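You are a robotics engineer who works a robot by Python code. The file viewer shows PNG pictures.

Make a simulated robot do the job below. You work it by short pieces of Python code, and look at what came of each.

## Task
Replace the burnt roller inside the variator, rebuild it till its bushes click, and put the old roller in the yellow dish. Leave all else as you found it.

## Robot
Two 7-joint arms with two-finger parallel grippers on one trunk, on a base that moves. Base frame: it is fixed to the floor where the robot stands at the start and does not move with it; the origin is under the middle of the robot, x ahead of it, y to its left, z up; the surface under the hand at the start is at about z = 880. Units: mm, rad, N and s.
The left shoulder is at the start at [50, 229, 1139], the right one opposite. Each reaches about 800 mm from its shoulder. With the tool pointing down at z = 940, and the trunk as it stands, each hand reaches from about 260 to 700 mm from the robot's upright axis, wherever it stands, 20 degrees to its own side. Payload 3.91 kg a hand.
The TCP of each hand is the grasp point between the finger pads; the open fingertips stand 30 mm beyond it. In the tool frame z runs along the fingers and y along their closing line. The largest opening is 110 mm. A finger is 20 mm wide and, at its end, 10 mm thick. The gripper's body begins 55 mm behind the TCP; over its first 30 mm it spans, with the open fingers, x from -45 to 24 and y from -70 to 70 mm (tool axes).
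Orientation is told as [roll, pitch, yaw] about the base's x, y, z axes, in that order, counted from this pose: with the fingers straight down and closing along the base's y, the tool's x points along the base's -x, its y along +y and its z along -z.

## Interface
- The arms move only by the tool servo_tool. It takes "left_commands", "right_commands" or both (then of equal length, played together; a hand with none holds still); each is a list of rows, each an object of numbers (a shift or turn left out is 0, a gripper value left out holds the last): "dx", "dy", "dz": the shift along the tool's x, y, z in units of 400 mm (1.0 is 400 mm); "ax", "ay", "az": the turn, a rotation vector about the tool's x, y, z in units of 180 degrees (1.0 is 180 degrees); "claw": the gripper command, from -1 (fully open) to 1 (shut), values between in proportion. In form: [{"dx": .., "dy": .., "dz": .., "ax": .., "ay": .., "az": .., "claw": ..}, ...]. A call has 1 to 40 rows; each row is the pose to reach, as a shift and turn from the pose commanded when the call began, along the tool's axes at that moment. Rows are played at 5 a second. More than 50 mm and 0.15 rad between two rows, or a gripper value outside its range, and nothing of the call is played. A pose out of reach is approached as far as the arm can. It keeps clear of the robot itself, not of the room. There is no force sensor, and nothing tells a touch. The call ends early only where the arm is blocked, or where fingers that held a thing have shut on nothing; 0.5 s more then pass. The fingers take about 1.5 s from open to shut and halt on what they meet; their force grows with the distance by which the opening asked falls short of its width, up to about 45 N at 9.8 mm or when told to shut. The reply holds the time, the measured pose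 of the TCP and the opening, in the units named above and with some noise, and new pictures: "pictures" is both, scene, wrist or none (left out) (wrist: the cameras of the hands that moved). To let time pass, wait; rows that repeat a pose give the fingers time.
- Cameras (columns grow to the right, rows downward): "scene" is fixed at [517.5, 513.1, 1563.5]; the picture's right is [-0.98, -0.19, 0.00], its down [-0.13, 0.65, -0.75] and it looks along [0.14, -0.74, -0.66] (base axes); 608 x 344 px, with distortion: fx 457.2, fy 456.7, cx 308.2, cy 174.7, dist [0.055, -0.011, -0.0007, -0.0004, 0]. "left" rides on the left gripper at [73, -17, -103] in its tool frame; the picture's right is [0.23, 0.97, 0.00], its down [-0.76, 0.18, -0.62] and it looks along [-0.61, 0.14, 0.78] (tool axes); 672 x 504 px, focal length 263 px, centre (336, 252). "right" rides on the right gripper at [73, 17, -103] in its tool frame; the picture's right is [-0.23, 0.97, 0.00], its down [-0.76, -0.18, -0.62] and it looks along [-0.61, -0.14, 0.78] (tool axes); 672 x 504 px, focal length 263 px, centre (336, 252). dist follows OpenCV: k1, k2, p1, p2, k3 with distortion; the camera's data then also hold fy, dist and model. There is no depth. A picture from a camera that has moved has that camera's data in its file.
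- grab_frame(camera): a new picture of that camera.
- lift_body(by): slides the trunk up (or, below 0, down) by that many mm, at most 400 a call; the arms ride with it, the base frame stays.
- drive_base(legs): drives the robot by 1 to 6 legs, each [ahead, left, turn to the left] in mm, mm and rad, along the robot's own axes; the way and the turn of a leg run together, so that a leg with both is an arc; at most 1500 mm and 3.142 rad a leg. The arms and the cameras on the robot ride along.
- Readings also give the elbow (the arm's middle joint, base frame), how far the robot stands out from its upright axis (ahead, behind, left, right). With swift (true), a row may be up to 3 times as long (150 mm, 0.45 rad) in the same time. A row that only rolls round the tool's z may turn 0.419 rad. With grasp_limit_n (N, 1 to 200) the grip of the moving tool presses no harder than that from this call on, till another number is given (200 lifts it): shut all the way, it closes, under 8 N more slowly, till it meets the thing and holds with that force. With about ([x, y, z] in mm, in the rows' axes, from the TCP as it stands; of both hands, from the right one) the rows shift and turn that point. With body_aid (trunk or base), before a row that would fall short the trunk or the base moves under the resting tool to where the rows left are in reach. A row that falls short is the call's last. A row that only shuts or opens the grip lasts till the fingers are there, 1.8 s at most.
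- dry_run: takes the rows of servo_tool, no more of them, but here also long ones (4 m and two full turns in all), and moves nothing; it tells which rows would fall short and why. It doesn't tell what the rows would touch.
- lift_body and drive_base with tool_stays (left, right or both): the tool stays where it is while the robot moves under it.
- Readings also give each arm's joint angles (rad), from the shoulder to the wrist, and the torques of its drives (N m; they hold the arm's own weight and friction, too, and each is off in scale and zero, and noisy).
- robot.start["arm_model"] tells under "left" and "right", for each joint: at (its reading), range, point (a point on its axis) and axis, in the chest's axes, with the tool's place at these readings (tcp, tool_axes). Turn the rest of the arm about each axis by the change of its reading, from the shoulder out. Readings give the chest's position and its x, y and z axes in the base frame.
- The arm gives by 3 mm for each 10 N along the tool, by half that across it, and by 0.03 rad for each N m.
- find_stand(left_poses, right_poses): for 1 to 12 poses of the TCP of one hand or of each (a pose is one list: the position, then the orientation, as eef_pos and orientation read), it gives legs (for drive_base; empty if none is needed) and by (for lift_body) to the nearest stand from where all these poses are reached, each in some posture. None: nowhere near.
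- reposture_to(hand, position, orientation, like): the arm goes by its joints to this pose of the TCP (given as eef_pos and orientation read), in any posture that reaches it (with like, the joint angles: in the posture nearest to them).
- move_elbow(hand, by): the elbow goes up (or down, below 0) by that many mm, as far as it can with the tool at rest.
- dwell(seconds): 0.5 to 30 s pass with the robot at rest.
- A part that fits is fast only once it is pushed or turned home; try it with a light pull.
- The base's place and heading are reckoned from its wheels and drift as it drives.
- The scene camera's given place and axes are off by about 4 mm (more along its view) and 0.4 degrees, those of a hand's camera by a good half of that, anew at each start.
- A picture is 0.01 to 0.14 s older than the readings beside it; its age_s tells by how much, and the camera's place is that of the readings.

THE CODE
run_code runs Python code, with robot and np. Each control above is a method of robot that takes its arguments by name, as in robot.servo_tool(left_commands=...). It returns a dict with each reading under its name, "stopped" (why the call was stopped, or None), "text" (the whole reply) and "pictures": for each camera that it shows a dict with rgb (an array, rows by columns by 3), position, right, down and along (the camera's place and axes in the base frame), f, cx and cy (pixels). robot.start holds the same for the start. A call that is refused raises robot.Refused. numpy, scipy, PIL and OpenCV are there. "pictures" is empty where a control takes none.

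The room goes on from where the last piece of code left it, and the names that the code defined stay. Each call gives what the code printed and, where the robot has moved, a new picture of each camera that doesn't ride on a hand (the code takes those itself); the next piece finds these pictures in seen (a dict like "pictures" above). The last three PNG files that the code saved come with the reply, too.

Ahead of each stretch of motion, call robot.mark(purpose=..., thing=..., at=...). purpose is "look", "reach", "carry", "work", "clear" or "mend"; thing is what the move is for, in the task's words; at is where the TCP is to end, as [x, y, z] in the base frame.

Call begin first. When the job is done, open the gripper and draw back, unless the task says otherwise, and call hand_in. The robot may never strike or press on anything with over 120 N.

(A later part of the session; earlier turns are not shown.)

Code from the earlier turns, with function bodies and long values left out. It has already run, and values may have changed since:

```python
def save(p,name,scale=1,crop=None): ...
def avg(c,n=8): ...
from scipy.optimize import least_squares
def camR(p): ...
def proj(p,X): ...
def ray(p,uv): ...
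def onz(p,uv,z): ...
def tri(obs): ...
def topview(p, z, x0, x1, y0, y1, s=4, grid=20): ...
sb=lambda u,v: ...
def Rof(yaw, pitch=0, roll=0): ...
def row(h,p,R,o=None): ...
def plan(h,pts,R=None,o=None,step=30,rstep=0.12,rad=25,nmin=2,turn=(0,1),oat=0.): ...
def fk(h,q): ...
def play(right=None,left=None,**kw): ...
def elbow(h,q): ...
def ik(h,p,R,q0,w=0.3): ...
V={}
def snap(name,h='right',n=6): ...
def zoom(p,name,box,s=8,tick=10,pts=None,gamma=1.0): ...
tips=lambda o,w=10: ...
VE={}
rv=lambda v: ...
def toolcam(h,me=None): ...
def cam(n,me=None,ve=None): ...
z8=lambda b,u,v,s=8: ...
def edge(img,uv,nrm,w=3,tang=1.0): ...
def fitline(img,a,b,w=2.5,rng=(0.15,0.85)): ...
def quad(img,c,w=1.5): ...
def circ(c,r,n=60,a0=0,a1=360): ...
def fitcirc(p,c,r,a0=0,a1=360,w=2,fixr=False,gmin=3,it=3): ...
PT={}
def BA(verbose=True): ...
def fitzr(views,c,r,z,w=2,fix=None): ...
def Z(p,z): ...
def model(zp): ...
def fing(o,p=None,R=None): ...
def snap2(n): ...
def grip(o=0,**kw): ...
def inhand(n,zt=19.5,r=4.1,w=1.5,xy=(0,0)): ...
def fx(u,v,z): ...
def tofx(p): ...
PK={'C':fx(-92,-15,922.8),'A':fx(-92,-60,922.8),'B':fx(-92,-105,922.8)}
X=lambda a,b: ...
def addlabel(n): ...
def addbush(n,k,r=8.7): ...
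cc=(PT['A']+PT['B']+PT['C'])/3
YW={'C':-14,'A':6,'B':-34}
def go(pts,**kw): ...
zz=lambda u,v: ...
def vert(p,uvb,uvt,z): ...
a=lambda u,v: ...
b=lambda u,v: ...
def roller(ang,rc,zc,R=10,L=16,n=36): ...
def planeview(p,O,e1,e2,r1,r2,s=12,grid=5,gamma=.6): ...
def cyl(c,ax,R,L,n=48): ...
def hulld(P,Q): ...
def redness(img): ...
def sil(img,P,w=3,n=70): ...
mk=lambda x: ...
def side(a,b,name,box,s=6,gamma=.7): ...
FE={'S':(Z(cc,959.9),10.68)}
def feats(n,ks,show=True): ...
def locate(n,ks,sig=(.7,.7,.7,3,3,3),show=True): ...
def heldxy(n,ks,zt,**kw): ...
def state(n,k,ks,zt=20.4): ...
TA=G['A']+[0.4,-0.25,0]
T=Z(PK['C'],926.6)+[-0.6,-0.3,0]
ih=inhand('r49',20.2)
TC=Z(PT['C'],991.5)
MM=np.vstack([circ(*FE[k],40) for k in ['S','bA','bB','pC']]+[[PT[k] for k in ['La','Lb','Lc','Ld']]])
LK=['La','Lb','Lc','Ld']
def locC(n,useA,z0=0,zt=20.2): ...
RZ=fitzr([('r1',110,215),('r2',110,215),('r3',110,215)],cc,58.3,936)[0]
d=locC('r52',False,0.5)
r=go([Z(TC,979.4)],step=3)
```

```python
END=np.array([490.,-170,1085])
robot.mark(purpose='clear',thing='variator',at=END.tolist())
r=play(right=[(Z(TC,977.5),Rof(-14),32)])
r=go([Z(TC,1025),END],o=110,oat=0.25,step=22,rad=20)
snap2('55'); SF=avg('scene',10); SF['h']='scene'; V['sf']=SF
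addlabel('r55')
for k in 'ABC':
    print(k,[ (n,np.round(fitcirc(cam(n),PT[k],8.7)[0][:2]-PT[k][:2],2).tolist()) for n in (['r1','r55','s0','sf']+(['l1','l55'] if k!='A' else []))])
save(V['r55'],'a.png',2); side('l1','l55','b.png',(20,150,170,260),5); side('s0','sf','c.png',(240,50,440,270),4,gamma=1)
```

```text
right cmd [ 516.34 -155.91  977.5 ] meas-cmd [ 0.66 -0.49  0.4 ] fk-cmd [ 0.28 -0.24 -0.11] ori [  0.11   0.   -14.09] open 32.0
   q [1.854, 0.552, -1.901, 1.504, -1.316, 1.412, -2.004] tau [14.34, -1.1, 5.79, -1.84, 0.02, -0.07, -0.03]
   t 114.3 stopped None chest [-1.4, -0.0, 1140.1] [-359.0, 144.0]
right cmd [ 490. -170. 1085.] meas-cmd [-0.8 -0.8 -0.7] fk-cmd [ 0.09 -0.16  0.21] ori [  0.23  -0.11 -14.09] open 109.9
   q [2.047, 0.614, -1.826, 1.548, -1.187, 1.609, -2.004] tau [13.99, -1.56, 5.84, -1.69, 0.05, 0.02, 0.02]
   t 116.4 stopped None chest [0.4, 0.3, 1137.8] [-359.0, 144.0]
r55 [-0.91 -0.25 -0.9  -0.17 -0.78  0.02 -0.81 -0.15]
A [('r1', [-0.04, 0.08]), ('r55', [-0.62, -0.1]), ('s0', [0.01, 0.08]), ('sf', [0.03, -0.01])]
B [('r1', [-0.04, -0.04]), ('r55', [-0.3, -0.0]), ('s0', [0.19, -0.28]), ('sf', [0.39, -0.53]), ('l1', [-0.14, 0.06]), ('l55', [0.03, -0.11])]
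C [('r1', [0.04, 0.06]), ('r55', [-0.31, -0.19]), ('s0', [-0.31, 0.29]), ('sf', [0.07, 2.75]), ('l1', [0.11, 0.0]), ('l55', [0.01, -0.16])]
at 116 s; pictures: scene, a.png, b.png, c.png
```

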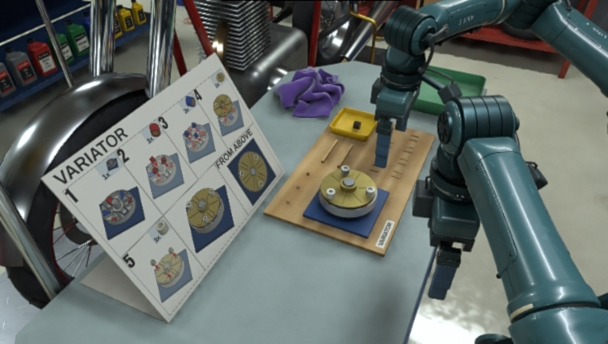

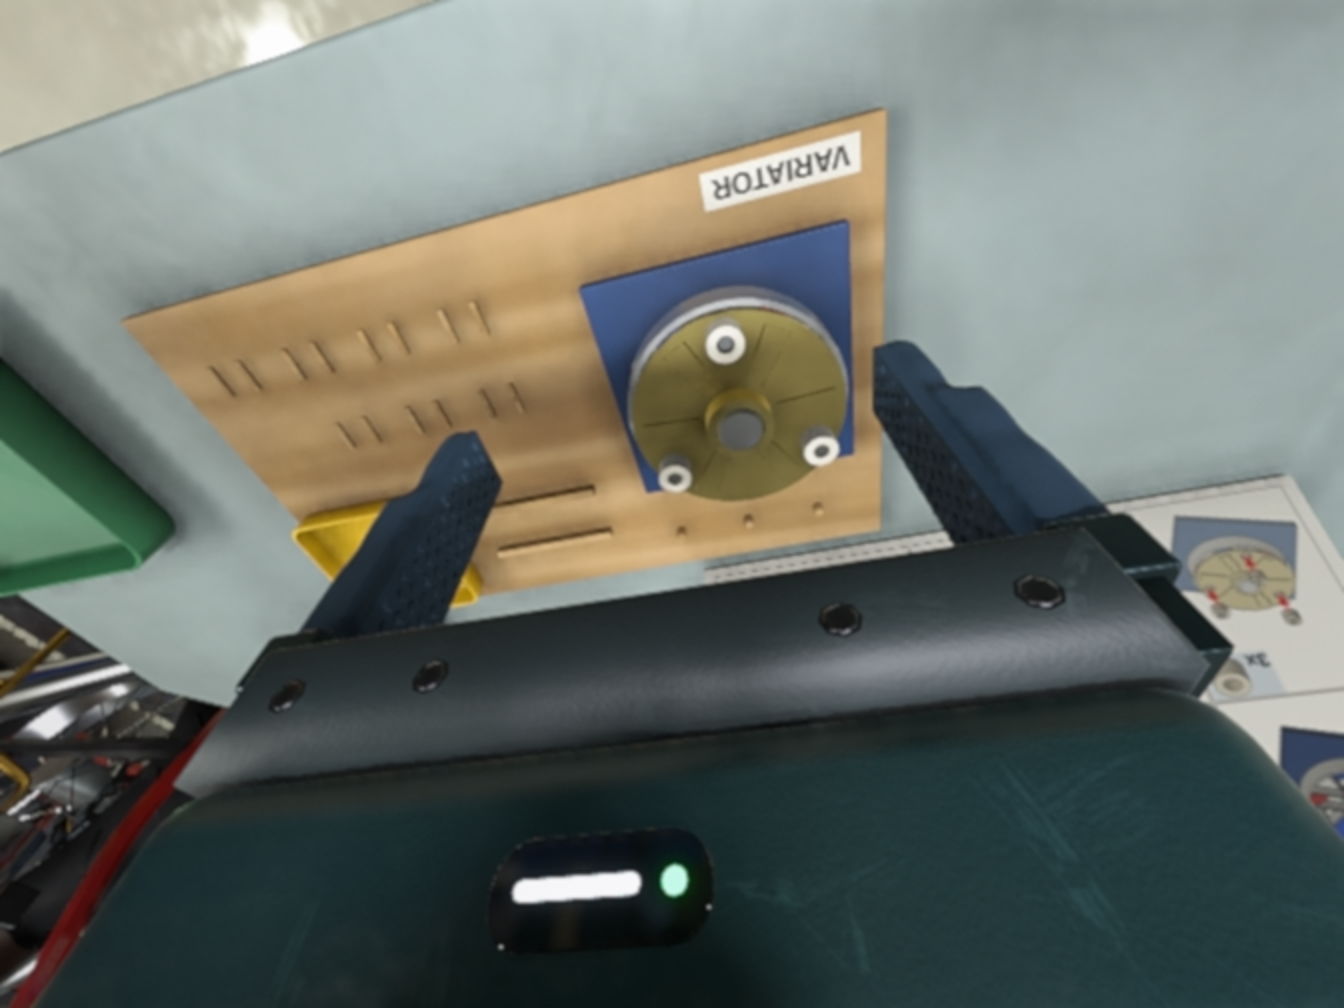

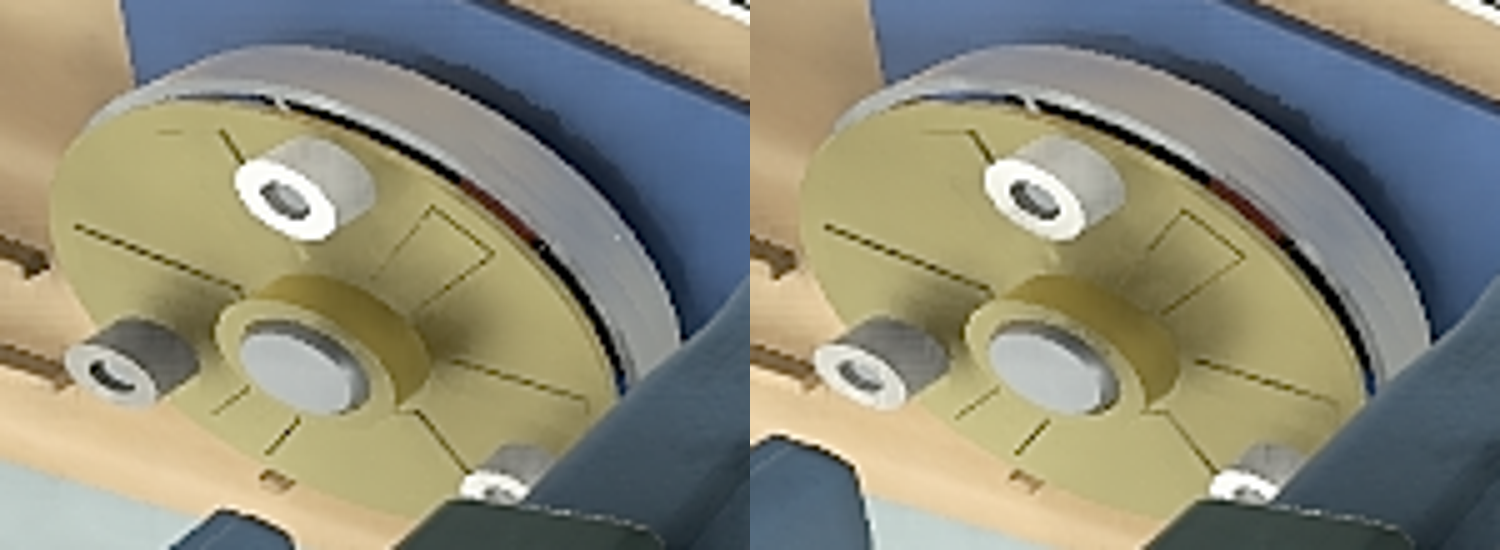

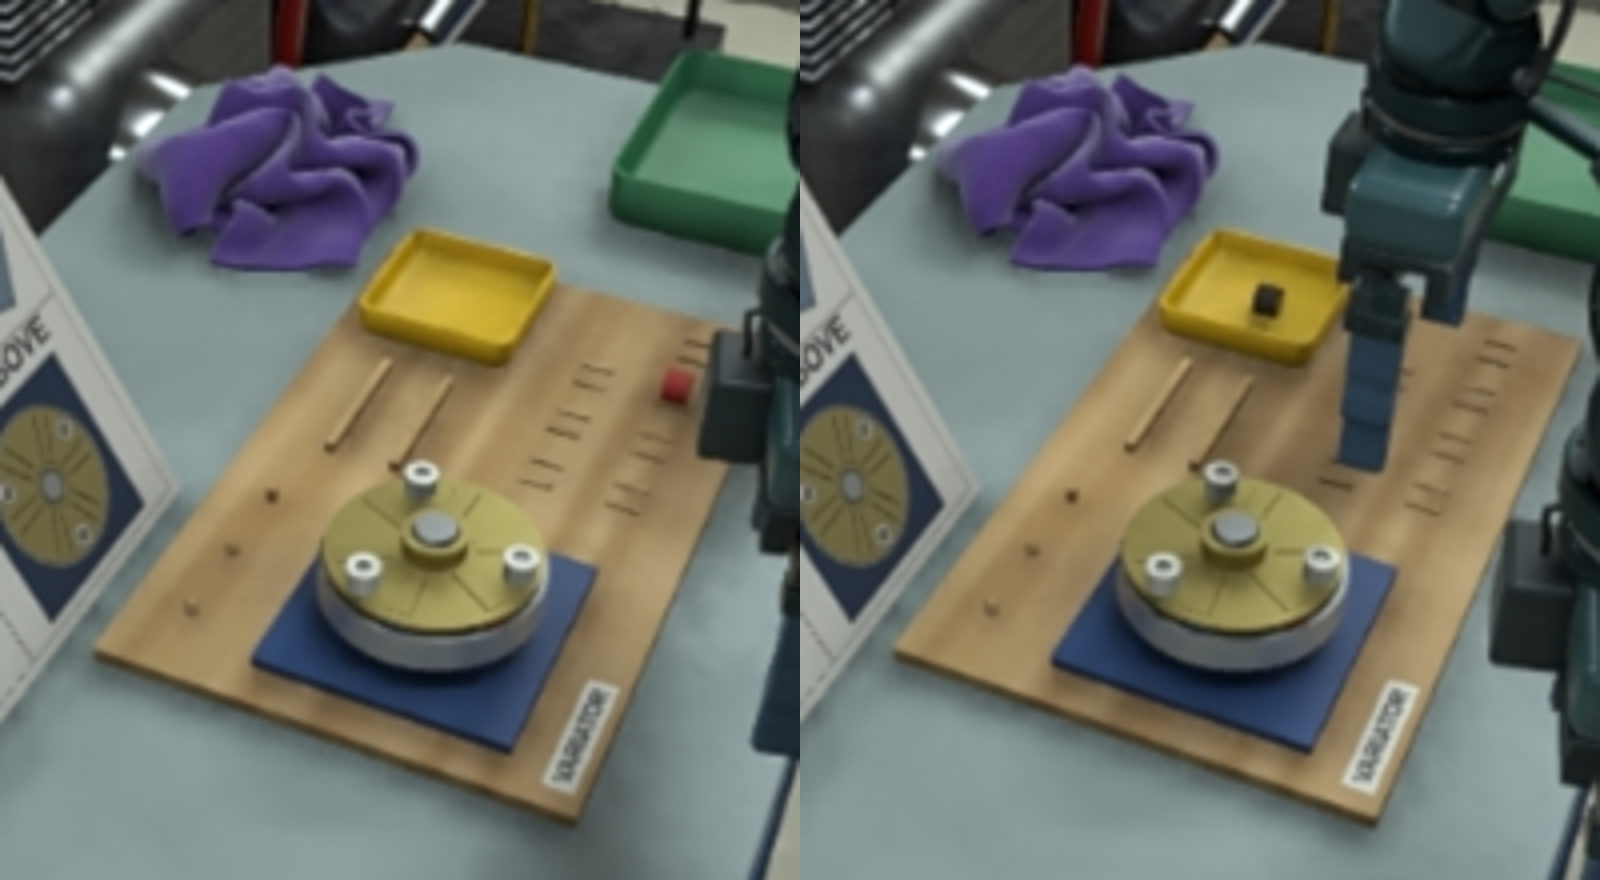

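Request:
hand_in()

```text
Handed in.
```

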